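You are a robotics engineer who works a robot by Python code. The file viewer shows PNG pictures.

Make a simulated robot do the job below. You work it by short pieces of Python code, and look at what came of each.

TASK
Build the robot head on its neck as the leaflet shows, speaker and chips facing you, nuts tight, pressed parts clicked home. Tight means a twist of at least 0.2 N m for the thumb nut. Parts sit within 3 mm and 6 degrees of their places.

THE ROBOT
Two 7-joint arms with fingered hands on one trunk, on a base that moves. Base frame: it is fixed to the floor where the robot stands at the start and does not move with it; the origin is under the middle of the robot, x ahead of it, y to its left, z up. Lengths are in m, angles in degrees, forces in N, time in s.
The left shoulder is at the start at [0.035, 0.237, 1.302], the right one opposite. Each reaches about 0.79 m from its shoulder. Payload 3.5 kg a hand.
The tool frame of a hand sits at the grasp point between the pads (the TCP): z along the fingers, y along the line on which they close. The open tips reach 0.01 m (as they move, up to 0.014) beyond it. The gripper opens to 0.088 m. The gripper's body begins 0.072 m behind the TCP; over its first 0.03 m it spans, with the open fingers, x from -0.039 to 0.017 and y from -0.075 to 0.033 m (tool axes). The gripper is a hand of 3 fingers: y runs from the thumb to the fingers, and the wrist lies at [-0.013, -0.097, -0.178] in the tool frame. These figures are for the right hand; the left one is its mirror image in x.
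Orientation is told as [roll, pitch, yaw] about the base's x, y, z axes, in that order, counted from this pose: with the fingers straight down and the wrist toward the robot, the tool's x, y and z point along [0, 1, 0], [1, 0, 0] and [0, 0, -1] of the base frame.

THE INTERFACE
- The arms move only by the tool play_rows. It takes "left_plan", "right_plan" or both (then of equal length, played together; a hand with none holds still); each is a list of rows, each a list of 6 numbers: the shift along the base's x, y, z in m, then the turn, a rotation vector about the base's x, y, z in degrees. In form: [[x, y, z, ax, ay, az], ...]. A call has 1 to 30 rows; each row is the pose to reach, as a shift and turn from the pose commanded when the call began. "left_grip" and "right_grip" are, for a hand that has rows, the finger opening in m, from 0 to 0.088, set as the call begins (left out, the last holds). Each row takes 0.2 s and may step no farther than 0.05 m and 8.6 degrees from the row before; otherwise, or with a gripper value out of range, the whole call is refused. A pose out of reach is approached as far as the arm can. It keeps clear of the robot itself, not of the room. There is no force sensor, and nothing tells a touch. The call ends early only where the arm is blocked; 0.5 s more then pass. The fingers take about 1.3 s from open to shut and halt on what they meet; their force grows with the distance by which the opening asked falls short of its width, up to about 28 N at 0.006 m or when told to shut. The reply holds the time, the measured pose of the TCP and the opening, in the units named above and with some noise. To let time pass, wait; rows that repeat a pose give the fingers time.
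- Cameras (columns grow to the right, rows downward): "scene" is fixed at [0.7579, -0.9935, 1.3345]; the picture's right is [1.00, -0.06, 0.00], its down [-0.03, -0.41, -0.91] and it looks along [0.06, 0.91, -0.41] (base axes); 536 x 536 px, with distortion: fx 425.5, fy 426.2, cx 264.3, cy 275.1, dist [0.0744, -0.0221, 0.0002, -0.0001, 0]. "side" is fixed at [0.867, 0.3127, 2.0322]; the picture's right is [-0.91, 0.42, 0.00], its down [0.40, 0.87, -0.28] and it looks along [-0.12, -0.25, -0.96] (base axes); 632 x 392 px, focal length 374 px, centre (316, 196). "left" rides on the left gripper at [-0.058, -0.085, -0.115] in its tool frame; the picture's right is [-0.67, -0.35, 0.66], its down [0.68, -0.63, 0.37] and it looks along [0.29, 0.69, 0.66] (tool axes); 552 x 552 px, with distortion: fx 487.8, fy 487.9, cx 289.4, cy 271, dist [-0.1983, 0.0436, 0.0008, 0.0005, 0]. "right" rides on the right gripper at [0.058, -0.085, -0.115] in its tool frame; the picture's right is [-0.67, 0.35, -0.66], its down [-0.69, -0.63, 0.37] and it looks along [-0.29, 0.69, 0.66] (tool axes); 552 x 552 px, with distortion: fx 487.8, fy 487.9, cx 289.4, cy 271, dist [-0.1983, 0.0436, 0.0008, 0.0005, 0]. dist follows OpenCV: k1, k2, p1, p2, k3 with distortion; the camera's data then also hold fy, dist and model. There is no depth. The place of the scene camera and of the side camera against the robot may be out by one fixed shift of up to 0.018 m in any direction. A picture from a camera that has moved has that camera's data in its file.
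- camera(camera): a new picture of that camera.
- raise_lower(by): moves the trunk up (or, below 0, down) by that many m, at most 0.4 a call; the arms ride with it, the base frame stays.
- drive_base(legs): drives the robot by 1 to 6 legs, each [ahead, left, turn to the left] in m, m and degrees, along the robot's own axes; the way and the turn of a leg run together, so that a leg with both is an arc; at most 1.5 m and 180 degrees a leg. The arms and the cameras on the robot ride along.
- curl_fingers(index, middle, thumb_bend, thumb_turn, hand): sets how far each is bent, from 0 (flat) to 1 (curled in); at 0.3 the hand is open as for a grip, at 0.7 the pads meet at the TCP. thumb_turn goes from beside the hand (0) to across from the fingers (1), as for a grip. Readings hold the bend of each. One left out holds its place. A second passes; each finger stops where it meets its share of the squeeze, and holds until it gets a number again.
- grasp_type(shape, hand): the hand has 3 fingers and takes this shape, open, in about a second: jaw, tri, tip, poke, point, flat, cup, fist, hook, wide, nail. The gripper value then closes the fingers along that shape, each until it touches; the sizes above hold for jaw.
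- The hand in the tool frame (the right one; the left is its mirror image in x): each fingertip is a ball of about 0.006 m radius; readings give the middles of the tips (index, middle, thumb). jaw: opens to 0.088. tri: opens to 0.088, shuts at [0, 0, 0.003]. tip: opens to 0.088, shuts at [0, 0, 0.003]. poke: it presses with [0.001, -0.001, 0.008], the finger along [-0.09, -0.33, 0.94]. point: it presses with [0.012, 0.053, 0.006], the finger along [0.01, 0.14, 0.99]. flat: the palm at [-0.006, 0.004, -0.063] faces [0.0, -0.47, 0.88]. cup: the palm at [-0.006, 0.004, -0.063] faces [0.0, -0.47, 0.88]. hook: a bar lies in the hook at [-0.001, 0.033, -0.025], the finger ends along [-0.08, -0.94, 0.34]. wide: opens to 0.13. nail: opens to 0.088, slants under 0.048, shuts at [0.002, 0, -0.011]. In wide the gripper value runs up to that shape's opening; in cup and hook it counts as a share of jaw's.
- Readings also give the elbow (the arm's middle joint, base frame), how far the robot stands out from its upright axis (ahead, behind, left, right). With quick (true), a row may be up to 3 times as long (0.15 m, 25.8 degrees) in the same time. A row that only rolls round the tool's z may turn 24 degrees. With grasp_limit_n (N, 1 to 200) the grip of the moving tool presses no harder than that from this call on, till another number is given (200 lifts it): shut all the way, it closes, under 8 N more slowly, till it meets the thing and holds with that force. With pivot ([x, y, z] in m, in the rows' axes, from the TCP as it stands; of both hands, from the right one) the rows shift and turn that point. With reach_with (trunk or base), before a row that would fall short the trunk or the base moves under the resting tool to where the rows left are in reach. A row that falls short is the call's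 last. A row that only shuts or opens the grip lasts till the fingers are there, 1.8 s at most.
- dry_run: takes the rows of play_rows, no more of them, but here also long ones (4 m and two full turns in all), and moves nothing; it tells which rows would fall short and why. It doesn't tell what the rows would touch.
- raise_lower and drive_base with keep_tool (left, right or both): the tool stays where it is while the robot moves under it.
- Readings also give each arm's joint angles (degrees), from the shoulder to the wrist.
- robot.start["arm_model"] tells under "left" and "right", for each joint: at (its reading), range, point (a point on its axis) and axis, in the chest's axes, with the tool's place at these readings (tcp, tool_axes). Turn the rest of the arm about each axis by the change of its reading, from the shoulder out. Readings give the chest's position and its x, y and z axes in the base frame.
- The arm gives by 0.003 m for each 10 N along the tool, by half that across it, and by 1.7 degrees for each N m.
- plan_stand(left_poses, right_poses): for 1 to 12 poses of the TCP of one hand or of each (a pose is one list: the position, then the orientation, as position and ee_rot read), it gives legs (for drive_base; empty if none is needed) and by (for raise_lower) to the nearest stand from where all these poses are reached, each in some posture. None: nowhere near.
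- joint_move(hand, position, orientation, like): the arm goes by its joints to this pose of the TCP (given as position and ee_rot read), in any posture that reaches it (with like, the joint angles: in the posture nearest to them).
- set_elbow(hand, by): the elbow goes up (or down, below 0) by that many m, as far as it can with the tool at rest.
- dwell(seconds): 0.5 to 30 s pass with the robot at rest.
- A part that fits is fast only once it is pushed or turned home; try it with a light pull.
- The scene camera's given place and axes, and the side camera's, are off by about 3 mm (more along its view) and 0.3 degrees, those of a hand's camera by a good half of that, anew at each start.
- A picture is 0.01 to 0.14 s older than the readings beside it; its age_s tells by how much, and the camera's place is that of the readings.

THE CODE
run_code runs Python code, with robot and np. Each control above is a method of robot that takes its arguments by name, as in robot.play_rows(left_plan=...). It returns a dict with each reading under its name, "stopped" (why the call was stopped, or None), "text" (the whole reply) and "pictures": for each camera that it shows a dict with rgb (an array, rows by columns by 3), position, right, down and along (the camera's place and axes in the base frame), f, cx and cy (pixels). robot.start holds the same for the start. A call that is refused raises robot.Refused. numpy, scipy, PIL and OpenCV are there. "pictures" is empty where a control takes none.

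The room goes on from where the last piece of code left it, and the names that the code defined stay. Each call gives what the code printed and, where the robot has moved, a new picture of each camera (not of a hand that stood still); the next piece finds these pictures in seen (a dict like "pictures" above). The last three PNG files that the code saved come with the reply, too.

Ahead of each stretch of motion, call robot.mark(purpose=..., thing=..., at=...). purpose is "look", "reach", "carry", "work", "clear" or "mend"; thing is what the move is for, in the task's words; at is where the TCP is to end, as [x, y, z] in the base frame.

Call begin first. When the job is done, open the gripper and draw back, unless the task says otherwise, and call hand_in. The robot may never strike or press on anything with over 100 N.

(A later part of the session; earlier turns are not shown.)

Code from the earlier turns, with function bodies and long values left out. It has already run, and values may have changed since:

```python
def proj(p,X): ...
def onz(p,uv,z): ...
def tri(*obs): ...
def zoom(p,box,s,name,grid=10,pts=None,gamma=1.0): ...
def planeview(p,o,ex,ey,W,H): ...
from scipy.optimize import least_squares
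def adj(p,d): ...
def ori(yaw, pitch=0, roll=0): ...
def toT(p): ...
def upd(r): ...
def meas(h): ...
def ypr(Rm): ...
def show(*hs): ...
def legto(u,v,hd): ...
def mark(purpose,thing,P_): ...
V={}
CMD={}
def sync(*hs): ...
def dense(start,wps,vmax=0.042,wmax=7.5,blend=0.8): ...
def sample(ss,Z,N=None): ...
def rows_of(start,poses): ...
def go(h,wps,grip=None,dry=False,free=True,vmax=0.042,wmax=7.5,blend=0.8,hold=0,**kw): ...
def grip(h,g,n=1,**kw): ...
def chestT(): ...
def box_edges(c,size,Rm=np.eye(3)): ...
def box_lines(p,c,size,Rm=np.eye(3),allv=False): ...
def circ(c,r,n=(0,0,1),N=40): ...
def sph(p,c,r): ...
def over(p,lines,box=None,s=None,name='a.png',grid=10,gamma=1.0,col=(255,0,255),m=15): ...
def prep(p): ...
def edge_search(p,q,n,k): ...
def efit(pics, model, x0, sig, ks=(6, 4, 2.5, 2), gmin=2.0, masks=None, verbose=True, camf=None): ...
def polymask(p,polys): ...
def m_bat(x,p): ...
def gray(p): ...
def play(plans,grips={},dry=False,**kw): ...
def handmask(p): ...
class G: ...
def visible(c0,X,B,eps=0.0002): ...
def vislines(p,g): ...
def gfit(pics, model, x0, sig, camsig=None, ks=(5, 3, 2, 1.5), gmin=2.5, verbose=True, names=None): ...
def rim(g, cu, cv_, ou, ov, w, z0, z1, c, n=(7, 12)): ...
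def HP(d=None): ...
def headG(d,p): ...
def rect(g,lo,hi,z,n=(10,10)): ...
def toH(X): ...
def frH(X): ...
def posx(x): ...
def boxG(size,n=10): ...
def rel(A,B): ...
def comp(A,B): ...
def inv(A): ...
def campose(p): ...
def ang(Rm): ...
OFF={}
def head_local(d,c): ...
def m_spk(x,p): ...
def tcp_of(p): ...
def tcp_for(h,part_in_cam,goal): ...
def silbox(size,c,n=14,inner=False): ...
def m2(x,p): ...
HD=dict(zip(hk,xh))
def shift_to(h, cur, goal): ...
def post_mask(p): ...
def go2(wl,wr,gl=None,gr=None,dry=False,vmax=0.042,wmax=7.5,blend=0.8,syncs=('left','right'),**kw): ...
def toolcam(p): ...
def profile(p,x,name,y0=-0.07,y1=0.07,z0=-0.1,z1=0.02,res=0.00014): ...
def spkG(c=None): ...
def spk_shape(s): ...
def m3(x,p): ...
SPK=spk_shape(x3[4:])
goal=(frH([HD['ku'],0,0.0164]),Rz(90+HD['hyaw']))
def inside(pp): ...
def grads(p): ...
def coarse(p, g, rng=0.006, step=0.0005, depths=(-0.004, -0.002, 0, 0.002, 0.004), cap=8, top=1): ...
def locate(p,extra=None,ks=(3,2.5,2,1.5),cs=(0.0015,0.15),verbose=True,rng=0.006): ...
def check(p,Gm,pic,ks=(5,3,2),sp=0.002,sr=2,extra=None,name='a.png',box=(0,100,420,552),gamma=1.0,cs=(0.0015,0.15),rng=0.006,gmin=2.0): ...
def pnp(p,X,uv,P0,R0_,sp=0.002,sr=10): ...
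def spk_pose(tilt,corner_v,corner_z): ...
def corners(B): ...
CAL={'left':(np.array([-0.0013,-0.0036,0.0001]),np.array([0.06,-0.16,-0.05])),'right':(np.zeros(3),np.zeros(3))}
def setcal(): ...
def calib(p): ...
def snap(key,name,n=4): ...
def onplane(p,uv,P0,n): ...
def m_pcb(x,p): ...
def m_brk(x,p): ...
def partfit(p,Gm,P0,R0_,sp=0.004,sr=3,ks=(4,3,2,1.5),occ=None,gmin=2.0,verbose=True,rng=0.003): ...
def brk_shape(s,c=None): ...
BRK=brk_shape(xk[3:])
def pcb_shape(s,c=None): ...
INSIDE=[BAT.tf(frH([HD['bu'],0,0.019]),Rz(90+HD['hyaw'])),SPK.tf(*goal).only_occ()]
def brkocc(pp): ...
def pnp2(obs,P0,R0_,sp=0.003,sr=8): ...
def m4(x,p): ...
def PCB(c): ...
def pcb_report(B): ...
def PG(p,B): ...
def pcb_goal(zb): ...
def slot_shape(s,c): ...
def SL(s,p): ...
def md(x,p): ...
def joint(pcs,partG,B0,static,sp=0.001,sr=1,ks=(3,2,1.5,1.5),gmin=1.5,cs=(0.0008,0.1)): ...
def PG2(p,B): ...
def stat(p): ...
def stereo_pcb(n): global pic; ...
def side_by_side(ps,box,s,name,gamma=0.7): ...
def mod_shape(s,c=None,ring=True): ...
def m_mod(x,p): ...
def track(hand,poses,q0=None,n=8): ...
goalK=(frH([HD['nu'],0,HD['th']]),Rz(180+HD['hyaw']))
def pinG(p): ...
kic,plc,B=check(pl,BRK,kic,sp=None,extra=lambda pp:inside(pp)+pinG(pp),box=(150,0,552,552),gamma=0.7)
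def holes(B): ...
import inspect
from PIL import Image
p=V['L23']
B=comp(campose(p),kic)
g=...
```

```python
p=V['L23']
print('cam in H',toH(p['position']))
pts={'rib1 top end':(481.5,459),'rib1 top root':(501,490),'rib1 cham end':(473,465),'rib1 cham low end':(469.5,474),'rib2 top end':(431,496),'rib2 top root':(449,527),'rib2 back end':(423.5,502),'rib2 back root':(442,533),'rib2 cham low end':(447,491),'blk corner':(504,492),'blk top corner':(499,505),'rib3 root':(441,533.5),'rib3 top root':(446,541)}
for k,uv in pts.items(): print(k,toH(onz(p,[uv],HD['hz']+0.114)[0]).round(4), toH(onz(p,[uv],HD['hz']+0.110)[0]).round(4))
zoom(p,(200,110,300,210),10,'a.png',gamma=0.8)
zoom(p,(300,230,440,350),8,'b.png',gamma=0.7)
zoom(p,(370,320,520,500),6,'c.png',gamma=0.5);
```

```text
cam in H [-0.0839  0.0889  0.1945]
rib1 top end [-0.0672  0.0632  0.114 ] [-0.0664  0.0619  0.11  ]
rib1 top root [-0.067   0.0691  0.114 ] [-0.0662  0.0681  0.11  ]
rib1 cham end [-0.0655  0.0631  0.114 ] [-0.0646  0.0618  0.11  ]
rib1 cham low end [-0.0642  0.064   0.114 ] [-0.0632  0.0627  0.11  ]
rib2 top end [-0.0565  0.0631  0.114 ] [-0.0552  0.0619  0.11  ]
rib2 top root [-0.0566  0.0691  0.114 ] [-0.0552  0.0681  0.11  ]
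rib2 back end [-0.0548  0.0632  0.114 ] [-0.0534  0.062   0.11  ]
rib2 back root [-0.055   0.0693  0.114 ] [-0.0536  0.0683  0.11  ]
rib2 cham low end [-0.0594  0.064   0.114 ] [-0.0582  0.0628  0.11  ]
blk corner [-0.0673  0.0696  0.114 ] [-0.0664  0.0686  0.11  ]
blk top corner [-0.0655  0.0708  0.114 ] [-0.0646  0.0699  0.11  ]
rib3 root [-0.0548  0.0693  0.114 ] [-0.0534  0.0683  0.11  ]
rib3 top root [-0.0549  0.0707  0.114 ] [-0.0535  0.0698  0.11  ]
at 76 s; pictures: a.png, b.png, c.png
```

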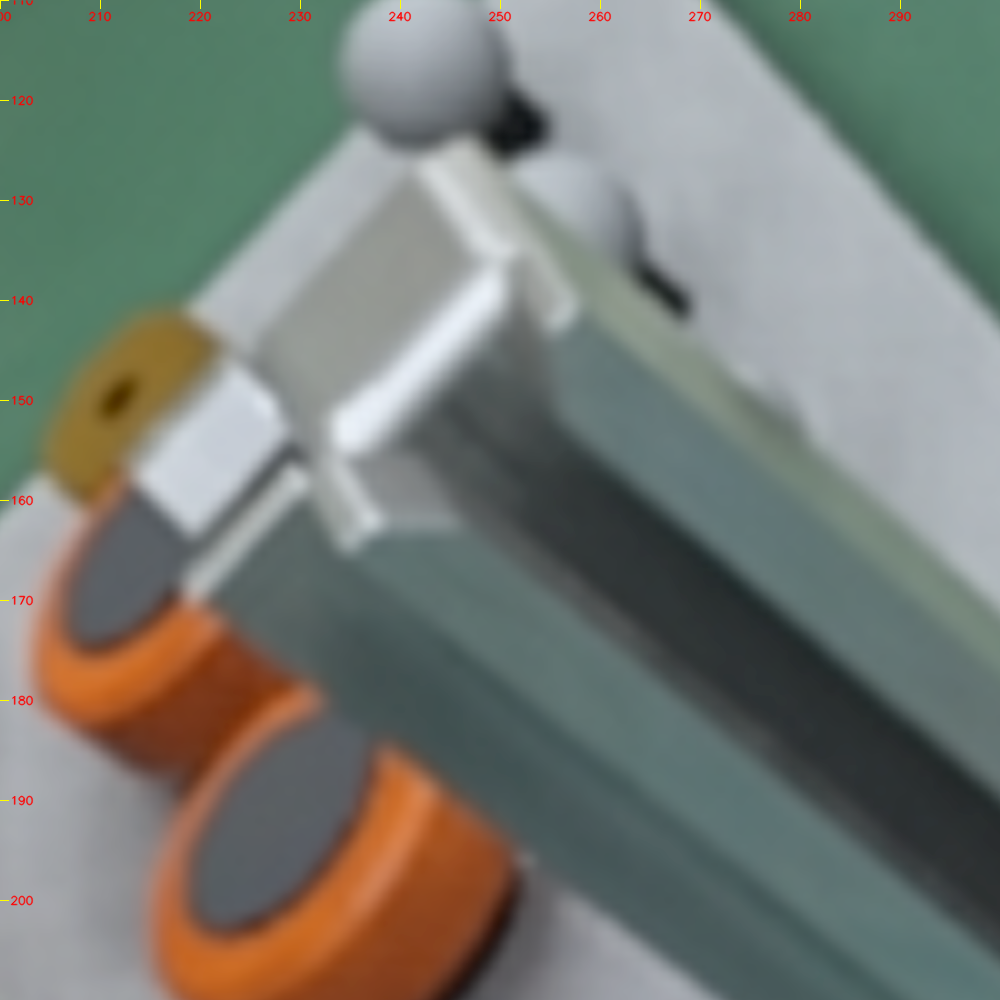

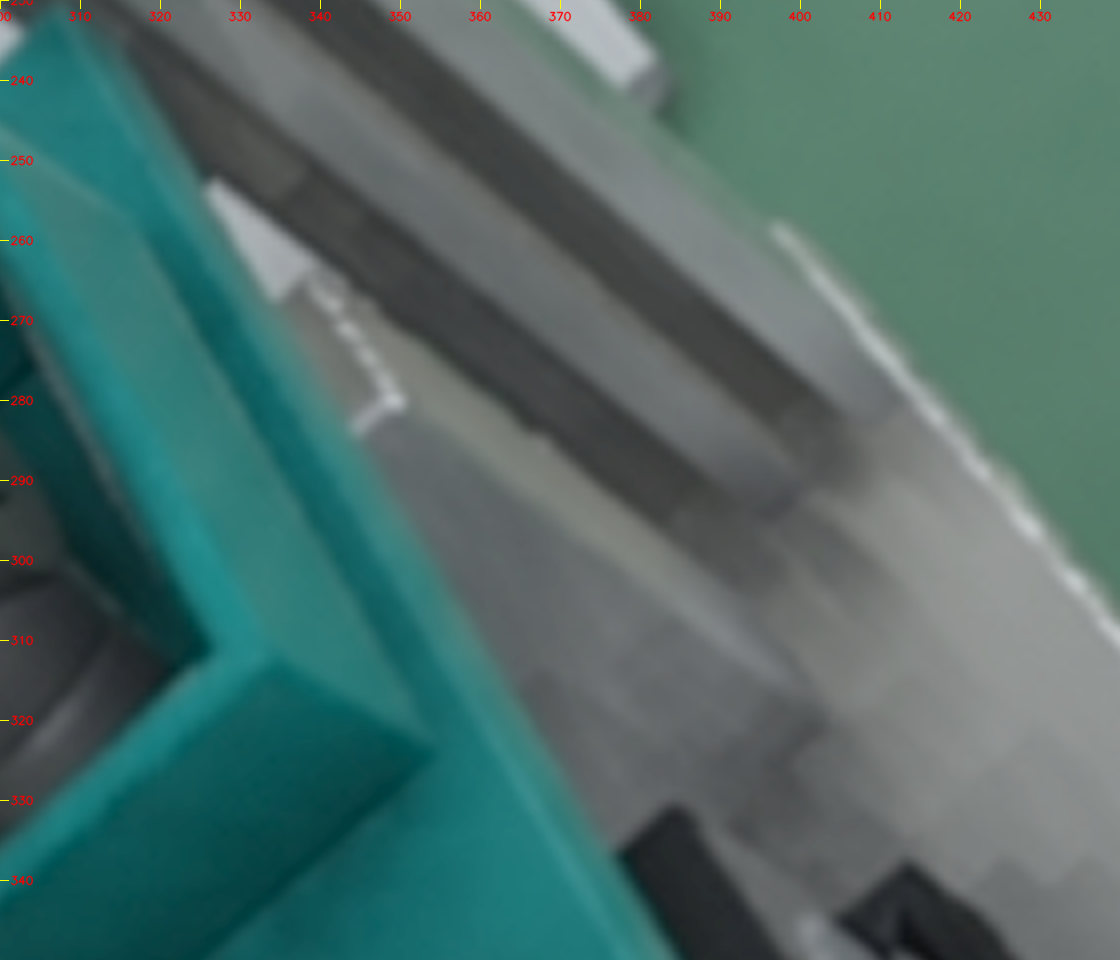

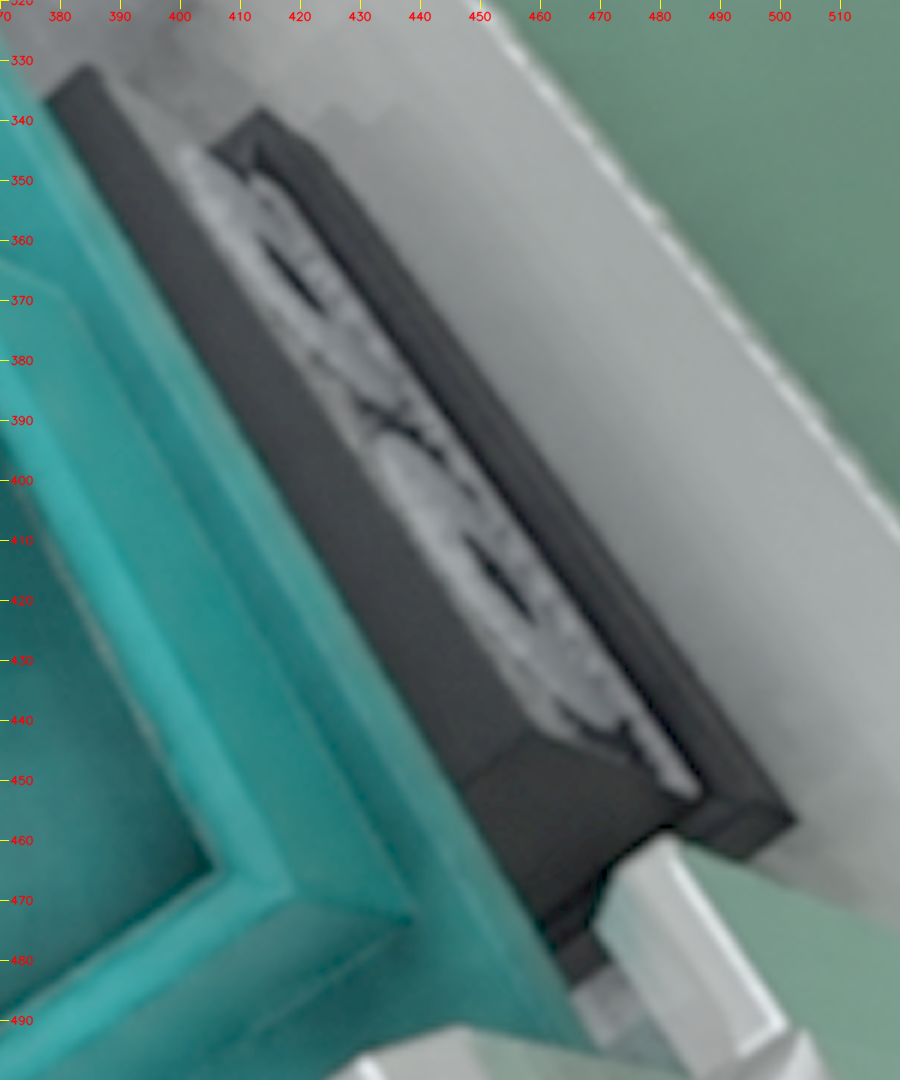

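```python
p=V['L23']
def campnp(p,XH,uv,sp=0.002,sr=0.3,w=None):
    X=np.array([frH(x) for x in XH]); uv=np.array(uv,float); w=np.ones(len(X)) if w is None else np.array(w,float)
    sg=np.r_[[sp]*3,[np.radians(sr)]*3]
    f=lambda y: np.r_[((proj(adj(p,y*sg),X)-uv)*w[:,None]/0.8).ravel(),y]
    s=least_squares(f,np.zeros(6),loss='soft_l1',f_scale=1.5); c=adj(p,s.x*sg)
    print('cam shift',(s.x[:3]*sp*1000).round(1),'rot',(s.x[3:]*sr).round(2)); print((proj(c,X)-uv).round(1).tolist())
    return c
XH=[(-0.0683,0.0632,0.114),(-0.056,0.0632,0.114),(-0.056,0.0692,0.114),(-0.0683,-0.0632,0.114),(-0.056,-0.0632,0.114),(-0.0503,-0.069,0.114),(-0.0503,-0.0812,0.114),
    (-0.0523,-0.048,0.0473),(-0.0523,-0.0596,0.0473),(-0.0523,-0.048,0),(-0.0692,-0.0824,0),(-0.0525,0.0311,0),(-0.0525,-0.0311,0)]
uv=[(481.5,459),(423.5,502),(441.5,533),(258,141.5),(234.5,165),(218.5,169.5),(213,157),(350,280.5),(338.5,265.5),(404,319),(397,258),(503,457),(424.5,346)]
pc=campnp(p,XH,uv)
Bb=partfit(pc,BRK,*comp(campose(pc),kic),sp=0.002,sr=2,ks=(3,2,1.5),rng=0)
kic=rel(campose(pc),Bb)
print('bracket in H',toH(Bb[0]),ang(HP()[1].T@Bb[1]),'holes',[toH(Bb[0]+Bb[1]@np.array([0,s*0.054,0])).round(4) for s in(-1,1)])
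g=headG(HD,pc)+inside(pc)+BRK.tf(*Bb)+pinG(pc)+SPK.tf(*goal)
over(pc,vislines(pc,g),box=(190,100,552,552),name='a.png',gamma=0.7,grid=20)
over(pc,vislines(pc,BRK.tf(*Bb))+pinG(pc).L+[frH([-0.0523,0.0596,0.0473])[None],np.array([frH([x,y,0.0473]) for x,y in((-0.0523,0.048),(-0.0523,0.0596),(-0.01,0.0596),(-0.01,0.048),(-0.0523,0.048))]),circ(frH([-0.032,0.054,0.055]),0.003)],box=(340,440,480,552),name='b.png',gamma=0.7,grid=20);
```

```text
cam shift [-0.5 -0.1 -0.8] rot [-0.09  0.23 -0.17]
[[0.4, -0.2], [-0.1, -0.2], [-0.4, 0.3], [0.1, -0.8], [-0.5, 1.2], [1.1, 1.3], [-0.4, -0.0], [0.6, -0.4], [0.8, -1.8], [0.6, 2.5], [-0.9, -1.6], [0.0, 0.4], [-1.7, -0.3]]
fit [ 0.     -0.     -0.0001 -0.0138  0.0184 -0.0256] sd [0.0001 0.0001 0.0002 0.1241 0.2523 0.0739]
[(76, 0.3)]
bracket in H [-0.0309 -0.0015  0.0657] [178.87   1.62   0.58] holes [array([-0.0298,  0.0524,  0.0652]), array([-0.032 , -0.0555,  0.0663])]
at 76 s; pictures: a.png, b.png
```

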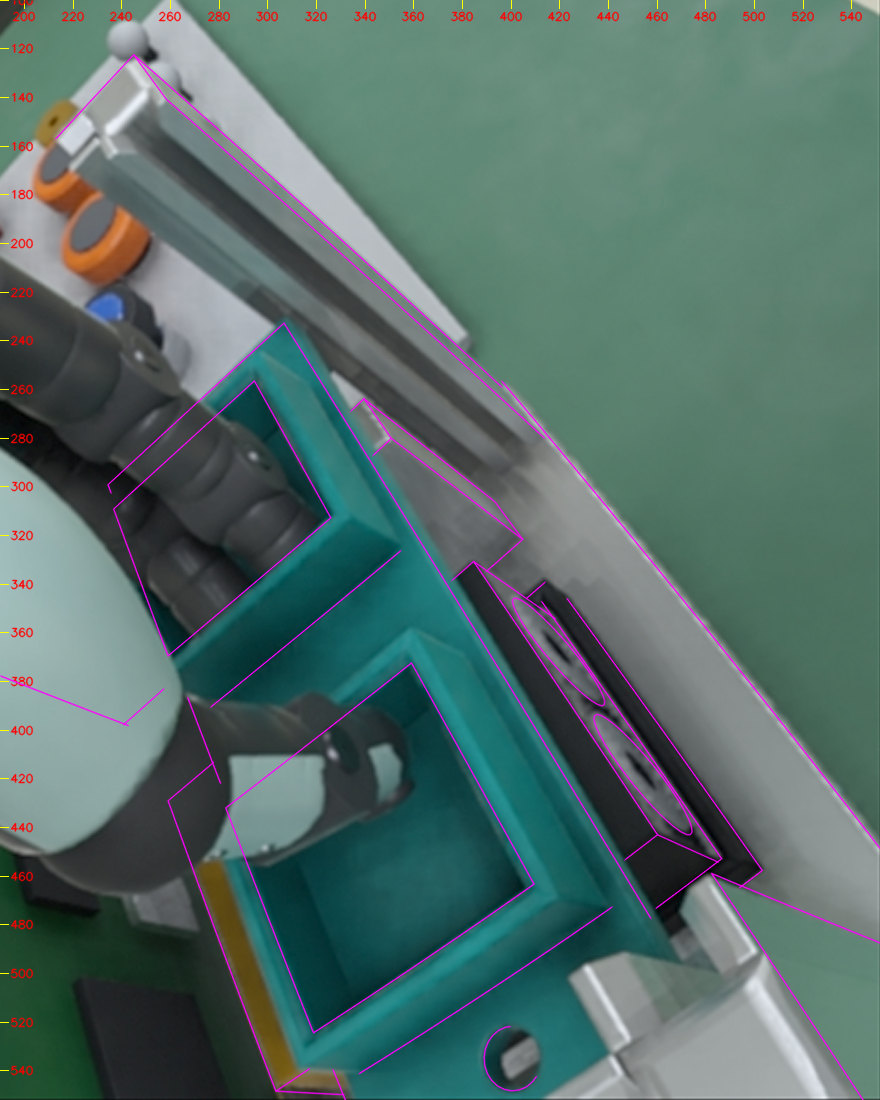

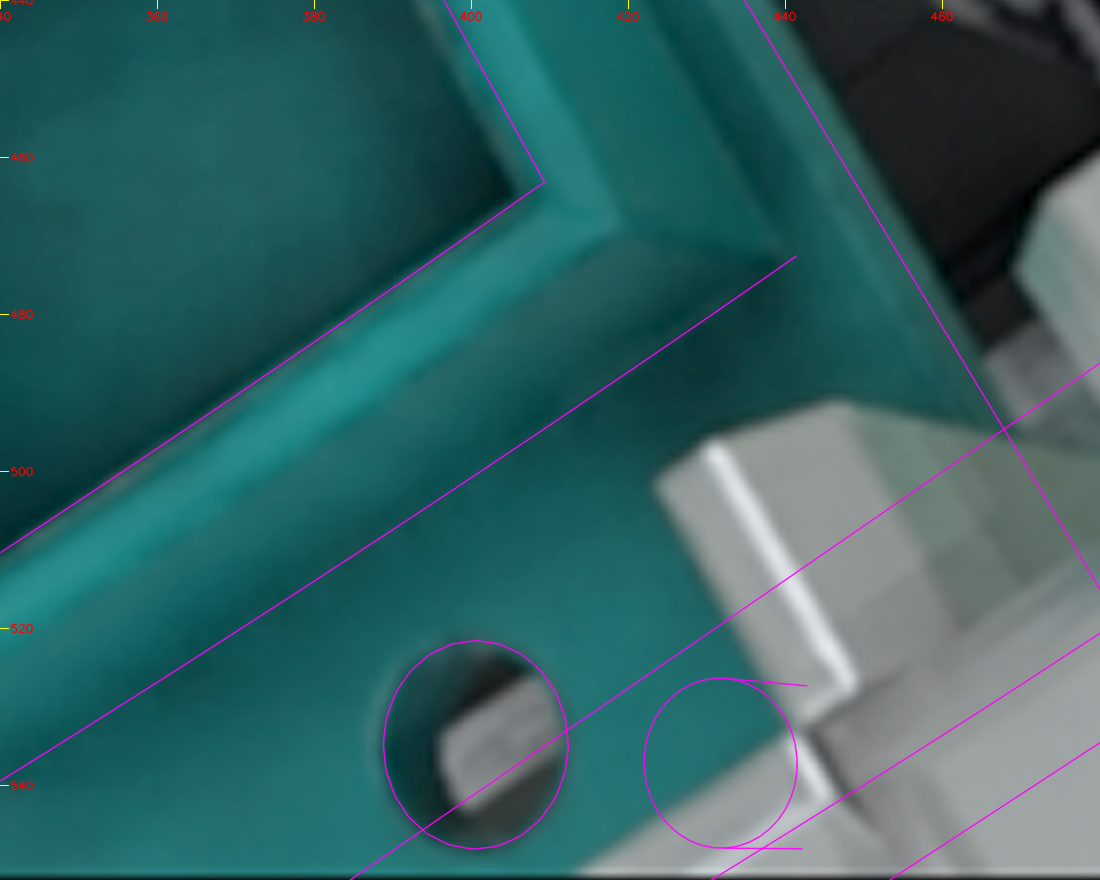

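```python
g1=(frH([-0.032,0,0.0578]),goalK[1])
tgt=shift_to('left',Bb,g1); print(tgt[0],ypr(tgt[1]),CMD['left'][0])
mark('carry','bracket',shift_to('left',Bb,goalK)[0])
go('left',[(tgt[0],tgt[1],0.006)],free=False)
p=snap('L24','left')
# predicted camera from the commanded move
def moved(pc,cmd0,cmd1,p):
    D=comp(cmd1,inv(cmd0)); C=comp(D,campose(pc)); q=dict(p); q['position']=C[0]; q['right'],q['down'],q['along']=C[1].T; return q
pm=moved(pc,V['L23']['cmd'],CMD['left'],p)
print('pred-raw',((pm['position']-p['position'])*1000).round(1))
Bb2=comp(campose(pm),kic)
g=headG(HD,pm)+inside(pm)+BRK.tf(*Bb2)+pinG(pm)+SPK.tf(*goal)
over(pm,vislines(pm,g),box=(190,90,552,552),name='a.png',gamma=0.7,grid=20)
zoom(p,(360,440,552,552),6,'b.png',gamma=0.7)
zoom(p,(200,90,320,200),9,'c.png',gamma=0.8);
```

```text
[ 0.623  -0.1936  0.9111] [-89.6457  -1.9591  -4.43  ] [ 0.6236 -0.1949  0.9191]
left 3 rows; at [ 0.6211 -0.1936  0.9111] ypr [-89.8  -2.2  -4.4] err mm [-1.9  0.  -0. ] open 0.0148 t 76.4
pred-raw [-0.3 -0.2 -2.2]
at 76 s; pictures: scene, left, side, a.png, b.png, c.png
```

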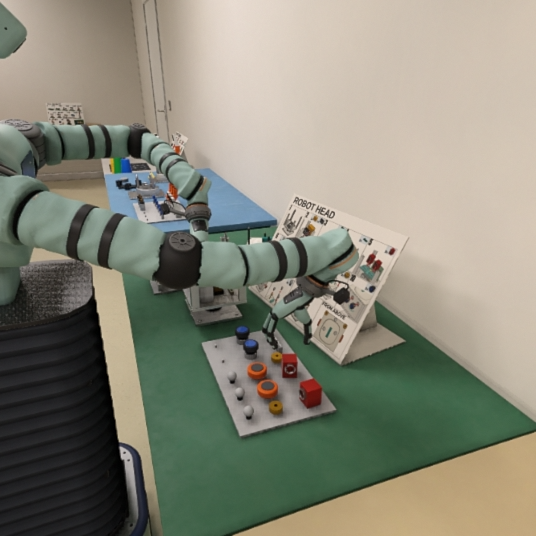

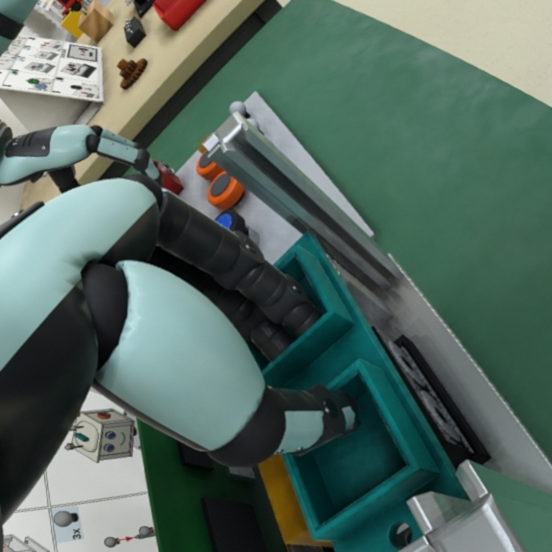

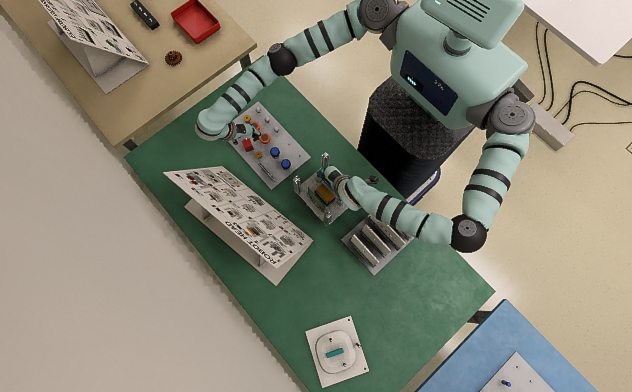

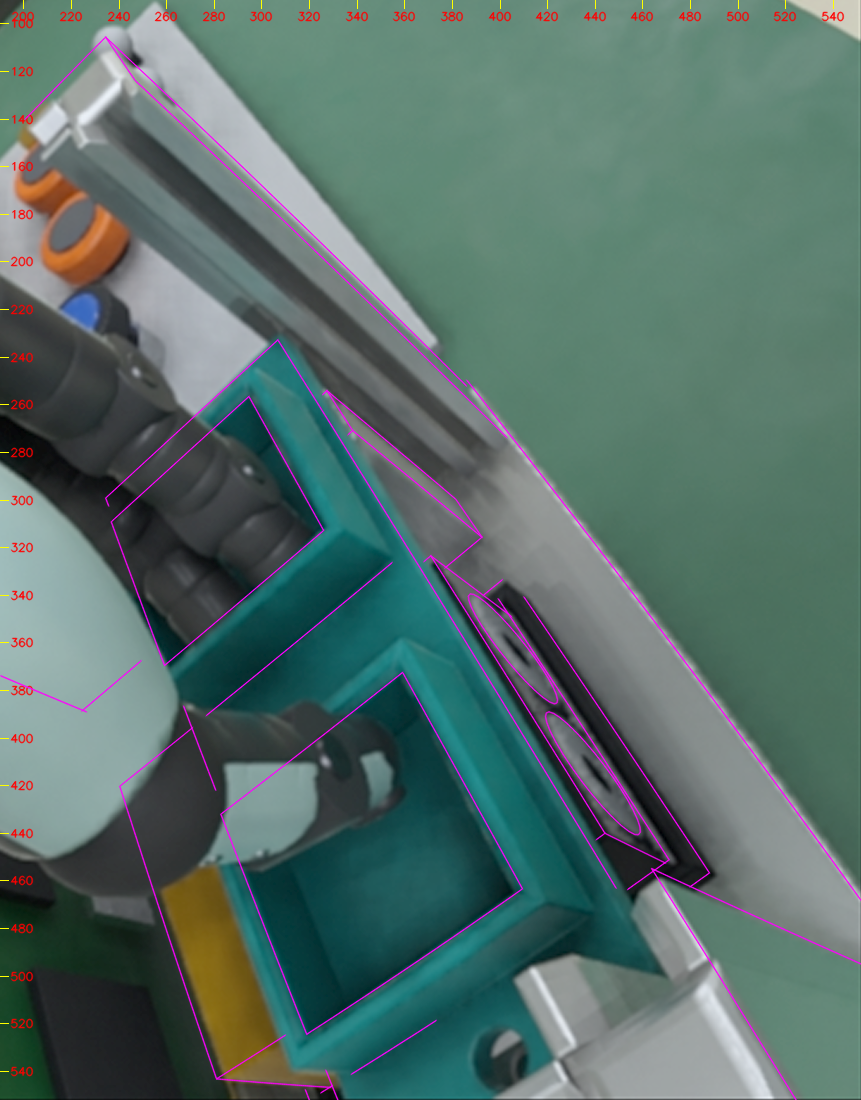

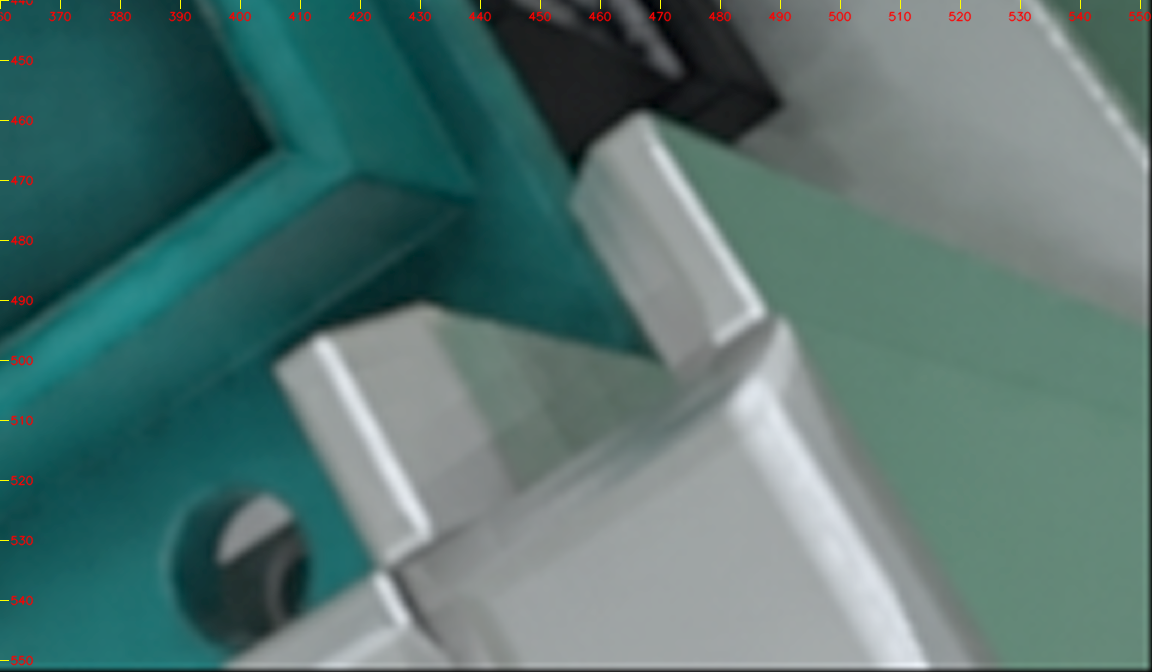

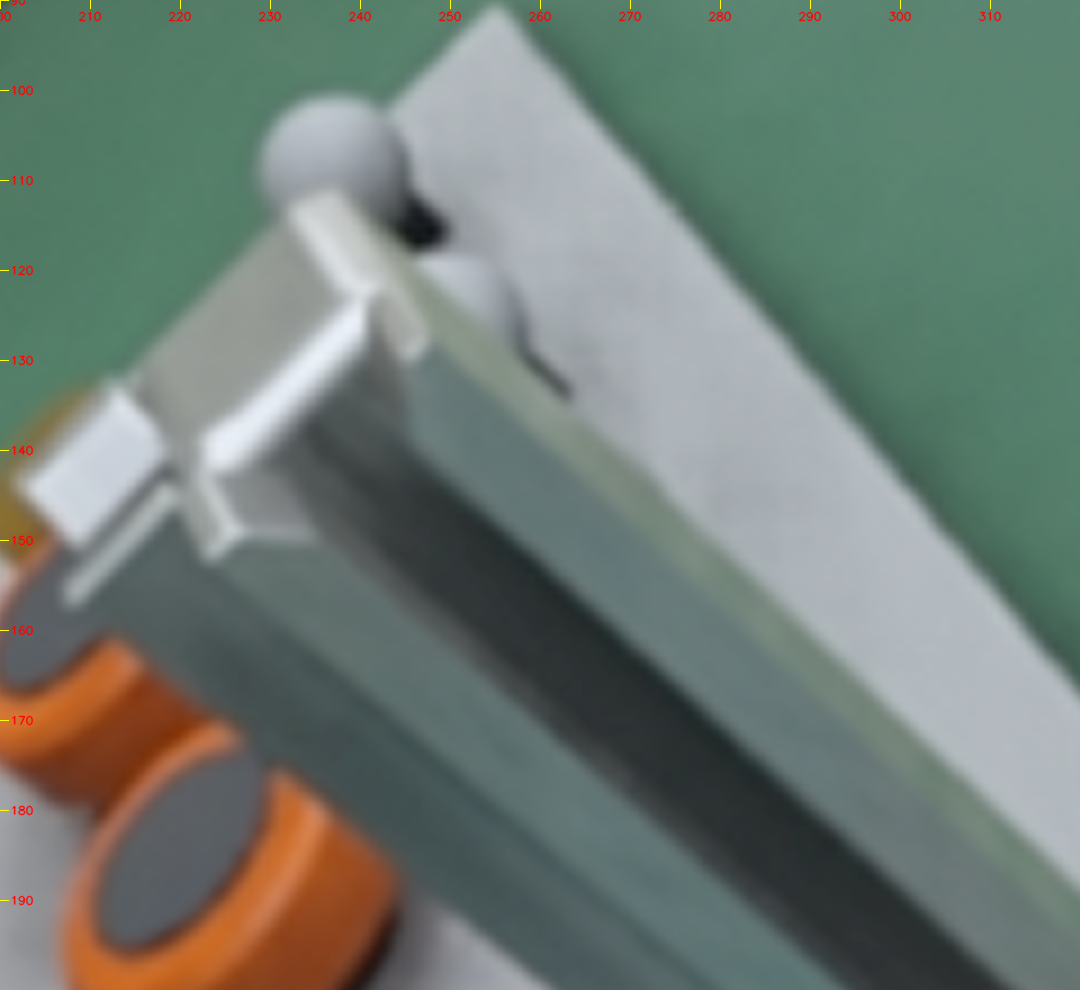

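```python
p=V['L24']
XH2=[XH[i] for i in(0,1,2,3,4,5,6,11)]+[(-0.0692,-0.0824,0),(-0.0525,-0.0311,0)]
uv2=[(467.5,458.5),(405.5,502),(424.5,534.5),(247.5,128),(223.5,152.5),(207.5,157),(202,143.5),(490.5,457.5),(387,251.5),(413,342)]
pc=campnp(pm,XH2,uv2,sp=0.001,sr=0.15,w=[1]*8+[0.3,0.3])
Bb=partfit(pc,BRK,*comp(campose(pc),kic),sp=0.002,sr=2,ks=(3,2,1.5),rng=0)
kic=rel(campose(pc),Bb)
print('bracket in H',toH(Bb[0]),ang(HP()[1].T@Bb[1]),'holes',[toH(Bb[0]+Bb[1]@np.array([0,s*0.054,0])).round(4) for s in(-1,1)])
L=[circ(frH([-0.032,0.054,0.055]),0.002),circ(frH([-0.032,0.054,0.054]),0.003),circ(Bb[0]+Bb[1]@np.array([0,-0.054,0]),0.0034),circ(Bb[0]+Bb[1]@np.array([0,-0.054,0.004]),0.0034),np.array([frH([x,y,0.0473]) for x,y in((-0.0523,0.048),(-0.01,0.048))])]
over(pc,L,box=(375,510,435,552),name='a.png',gamma=0.6,grid=10)
zoom(p,(375,510,435,552),14,'b.png',gamma=0.6);
```

```text
cam shift [ 0.1 -0.4  1.1] rot [ 0.01 -0.13 -0.24]
[[0.7, -0.4], [0.1, -0.3], [-1.2, 0.8], [0.8, -0.8], [-0.5, 0.2], [0.8, 0.2], [-0.0, -0.1], [-0.5, 0.1], [0.0, -0.1], [-1.5, 0.2]]
fit [ 0.0001 -0.0001 -0.     -0.0851 -0.2401 -0.0202] sd [0.0001 0.0001 0.0002 0.1296 0.249  0.0681]
[(78, 0.32)]
bracket in H [-0.032  -0.0007  0.059 ] [179.74   0.37   0.08] holes [array([-0.0317,  0.0533,  0.0589]), array([-0.0322, -0.0547,  0.0591])]
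at 76 s; pictures: a.png, b.png
```

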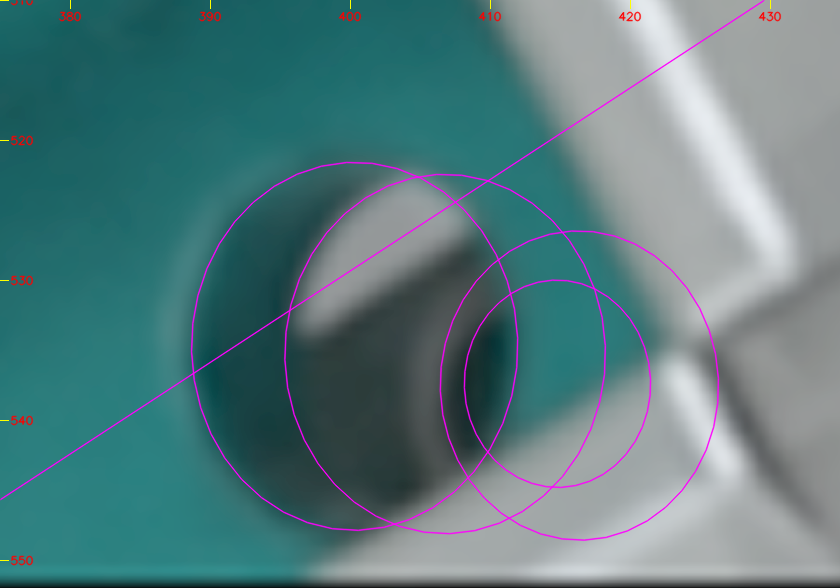

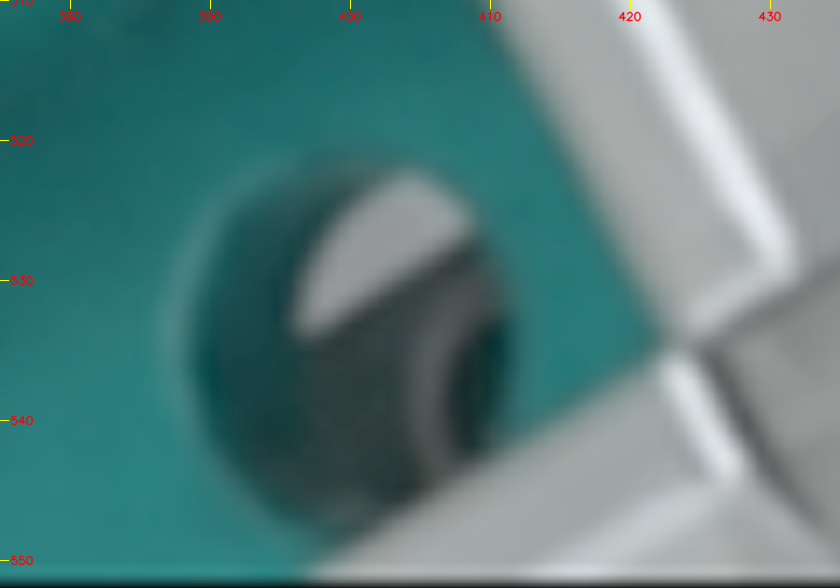

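```python
t1=shift_to('left',Bb,(frH([-0.032,0,0.0565]),goalK[1])); t2=shift_to('left',Bb,(frH([-0.032,0,0.0465]),goalK[1]))
cmd0=CMD['left']
go('left',[(t1[0],t1[1],0.004),(t2[0],t2[1],0.004)],free=False,blend=0.3,hold=1)
p=snap('L25','left')
pm=moved(pc,cmd0,CMD['left'],p)
print('pred-raw',((pm['position']-p['position'])*1000).round(1))
Bb2=comp(campose(pm),kic)
g=headG(HD,pm)+inside(pm)+BRK.tf(*Bb2)+pinG(pm)+SPK.tf(*goal)
over(pm,vislines(pm,g),box=(170,70,552,552),name='a.png',gamma=0.7,grid=20)
zoom(p,(360,440,552,552),6,'b.png',gamma=0.7)
zoom(p,(180,70,300,180),9,'c.png',gamma=0.8);
```

```text
left 6 rows; at [ 0.6227 -0.193   0.9015] ypr [-89.3  -2.1  -4.8] err mm [-0.4 -0.1  2.9] open 0.0146 t 77.7
pred-raw [ 0.2 -1.6 -3.7]
at 78 s; pictures: scene, left, side, a.png, b.png, c.png
```

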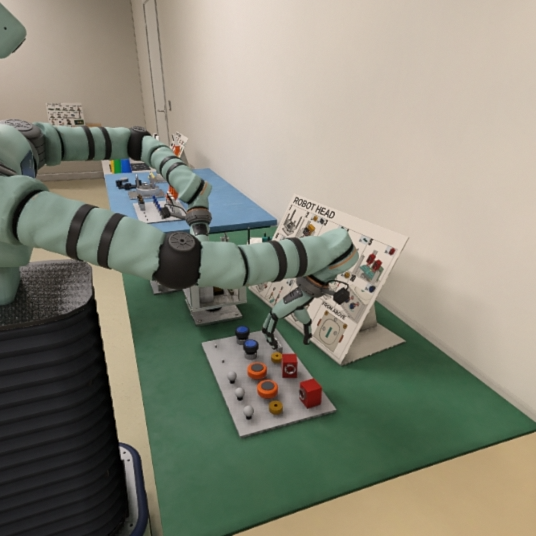

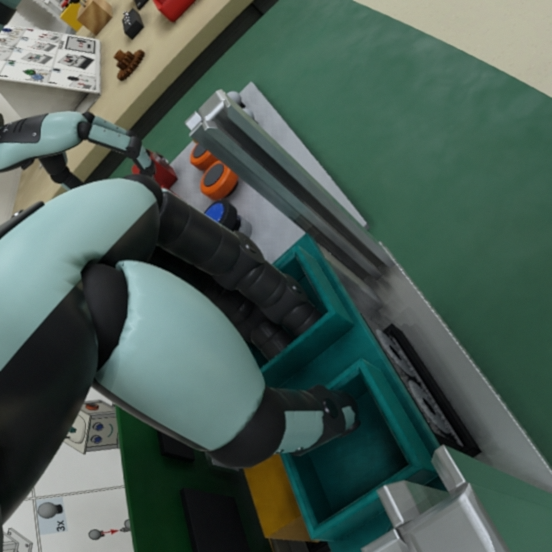

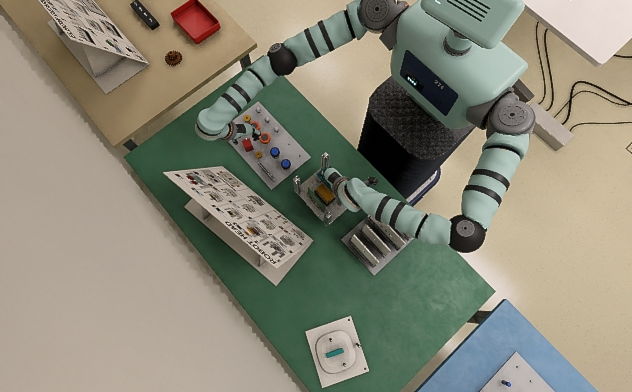

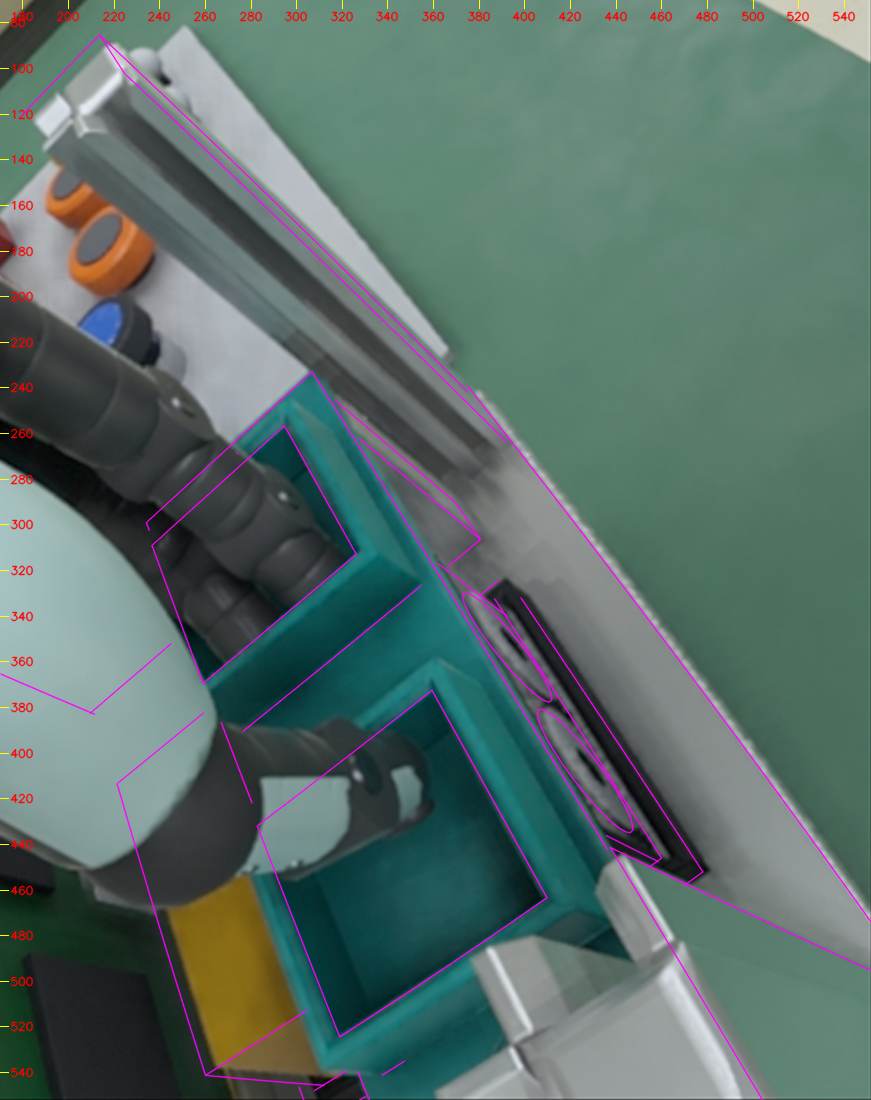

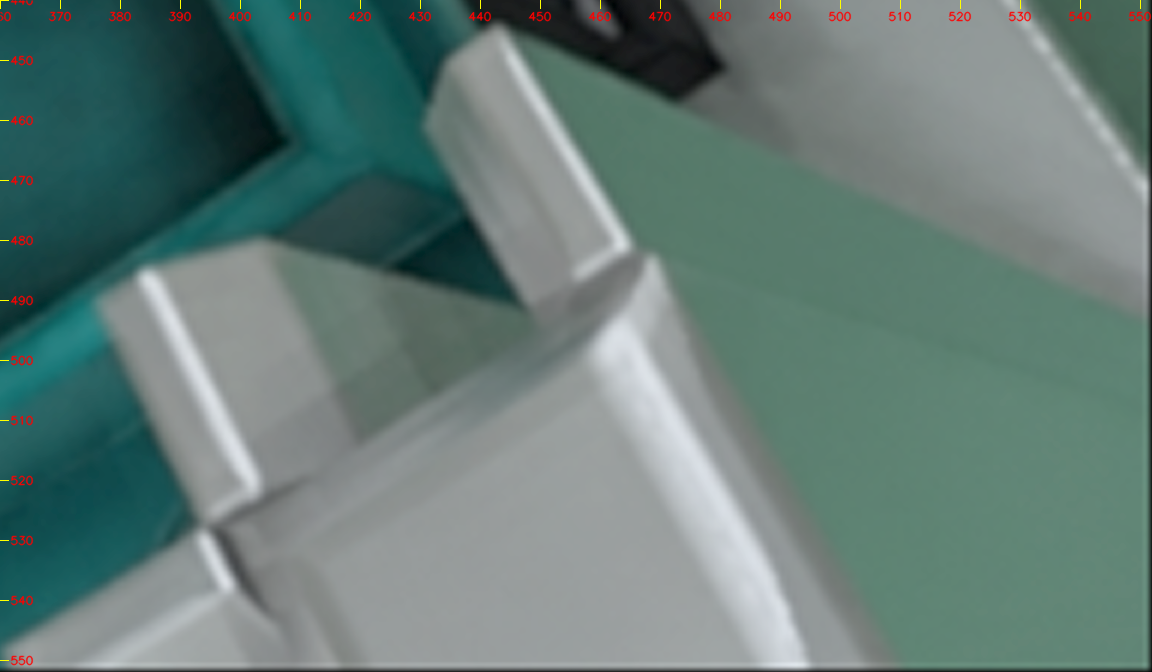

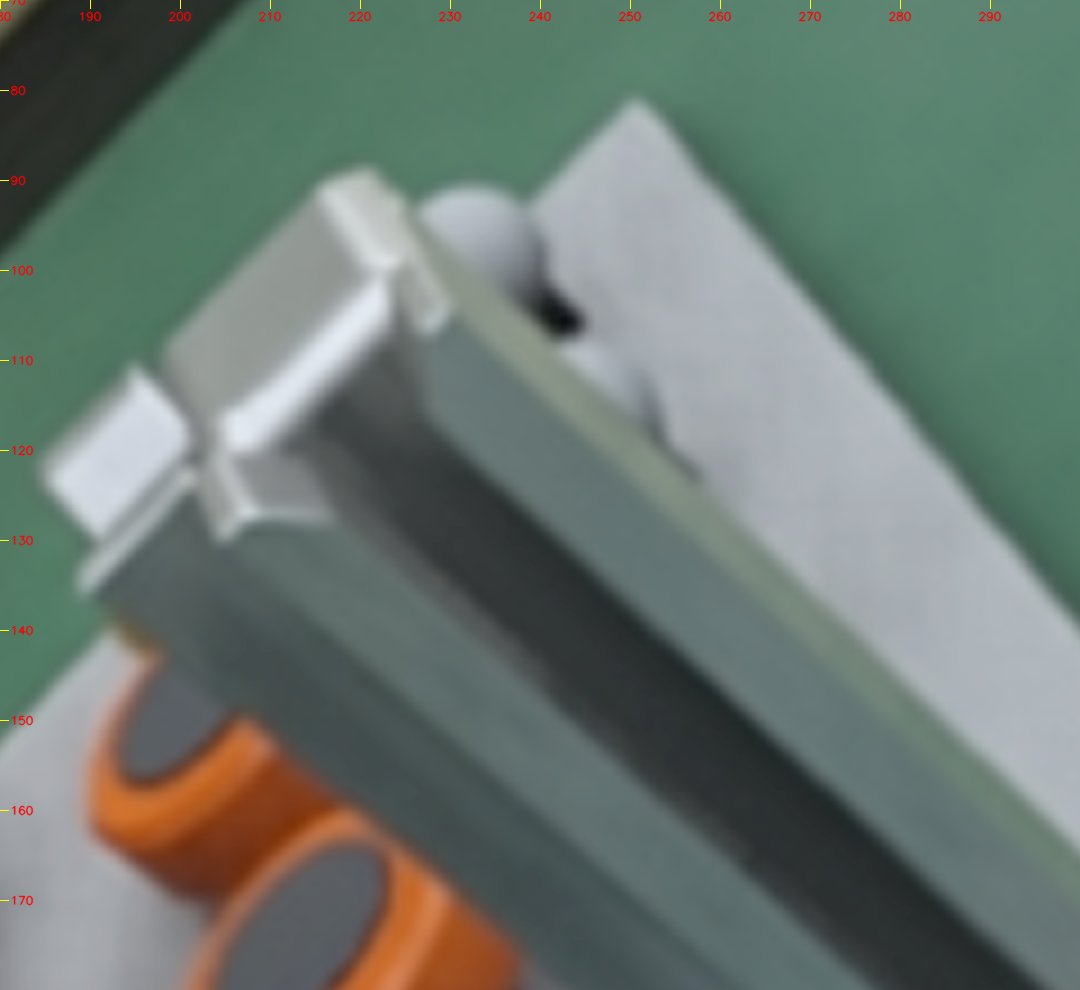

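```python
p=V['L25']
uv2=[(443,444.5),(376,490),(394.5,527.5),(230,105),(205,130.5),(188.5,136),(184,121.5),(481,451.5)]
pc=campnp(pm,XH2[:8],uv2,sp=0.002,sr=0.2)
Bb=partfit(pc,BRK,*comp(campose(pc),kic),sp=0.002,sr=2,ks=(3,2,1.5),rng=0)
kic=rel(campose(pc),Bb)
print('bracket in H',toH(Bb[0]),ang(HP()[1].T@Bb[1]),'holes',[toH(Bb[0]+Bb[1]@np.array([0,s*0.054,0])).round(4) for s in(-1,1)])
g=headG(HD,pc)+inside(pc)+BRK.tf(*Bb)+pinG(pc)+SPK.tf(*goal)
over(pc,vislines(pc,g),box=(170,70,552,552),name='a.png',gamma=0.7,grid=20)
zoom(p,(280,210,400,330),9,'b.png',gamma=0.7);
```

```text
cam shift [ 0.2 -0.1  2.2] rot [ 0.08 -0.07  0.2 ]
[[1.6, -1.8], [-0.3, 0.5], [-0.7, 0.4], [0.1, -0.6], [-1.0, 0.3], [0.9, 0.0], [0.1, 1.3], [-0.5, -0.2]]
fit [-0.0008  0.0003  0.0007  0.1714  1.0112 -1.0016] sd [0.0001 0.0001 0.0002 0.1229 0.2717 0.0797]
[(69, 0.29)]
bracket in H [-0.0322  0.0005  0.0493] [179.2   -0.94  -0.25] holes [array([-0.0314,  0.0545,  0.0495]), array([-0.033 , -0.0535,  0.0491])]
at 78 s; pictures: a.png, b.png
```

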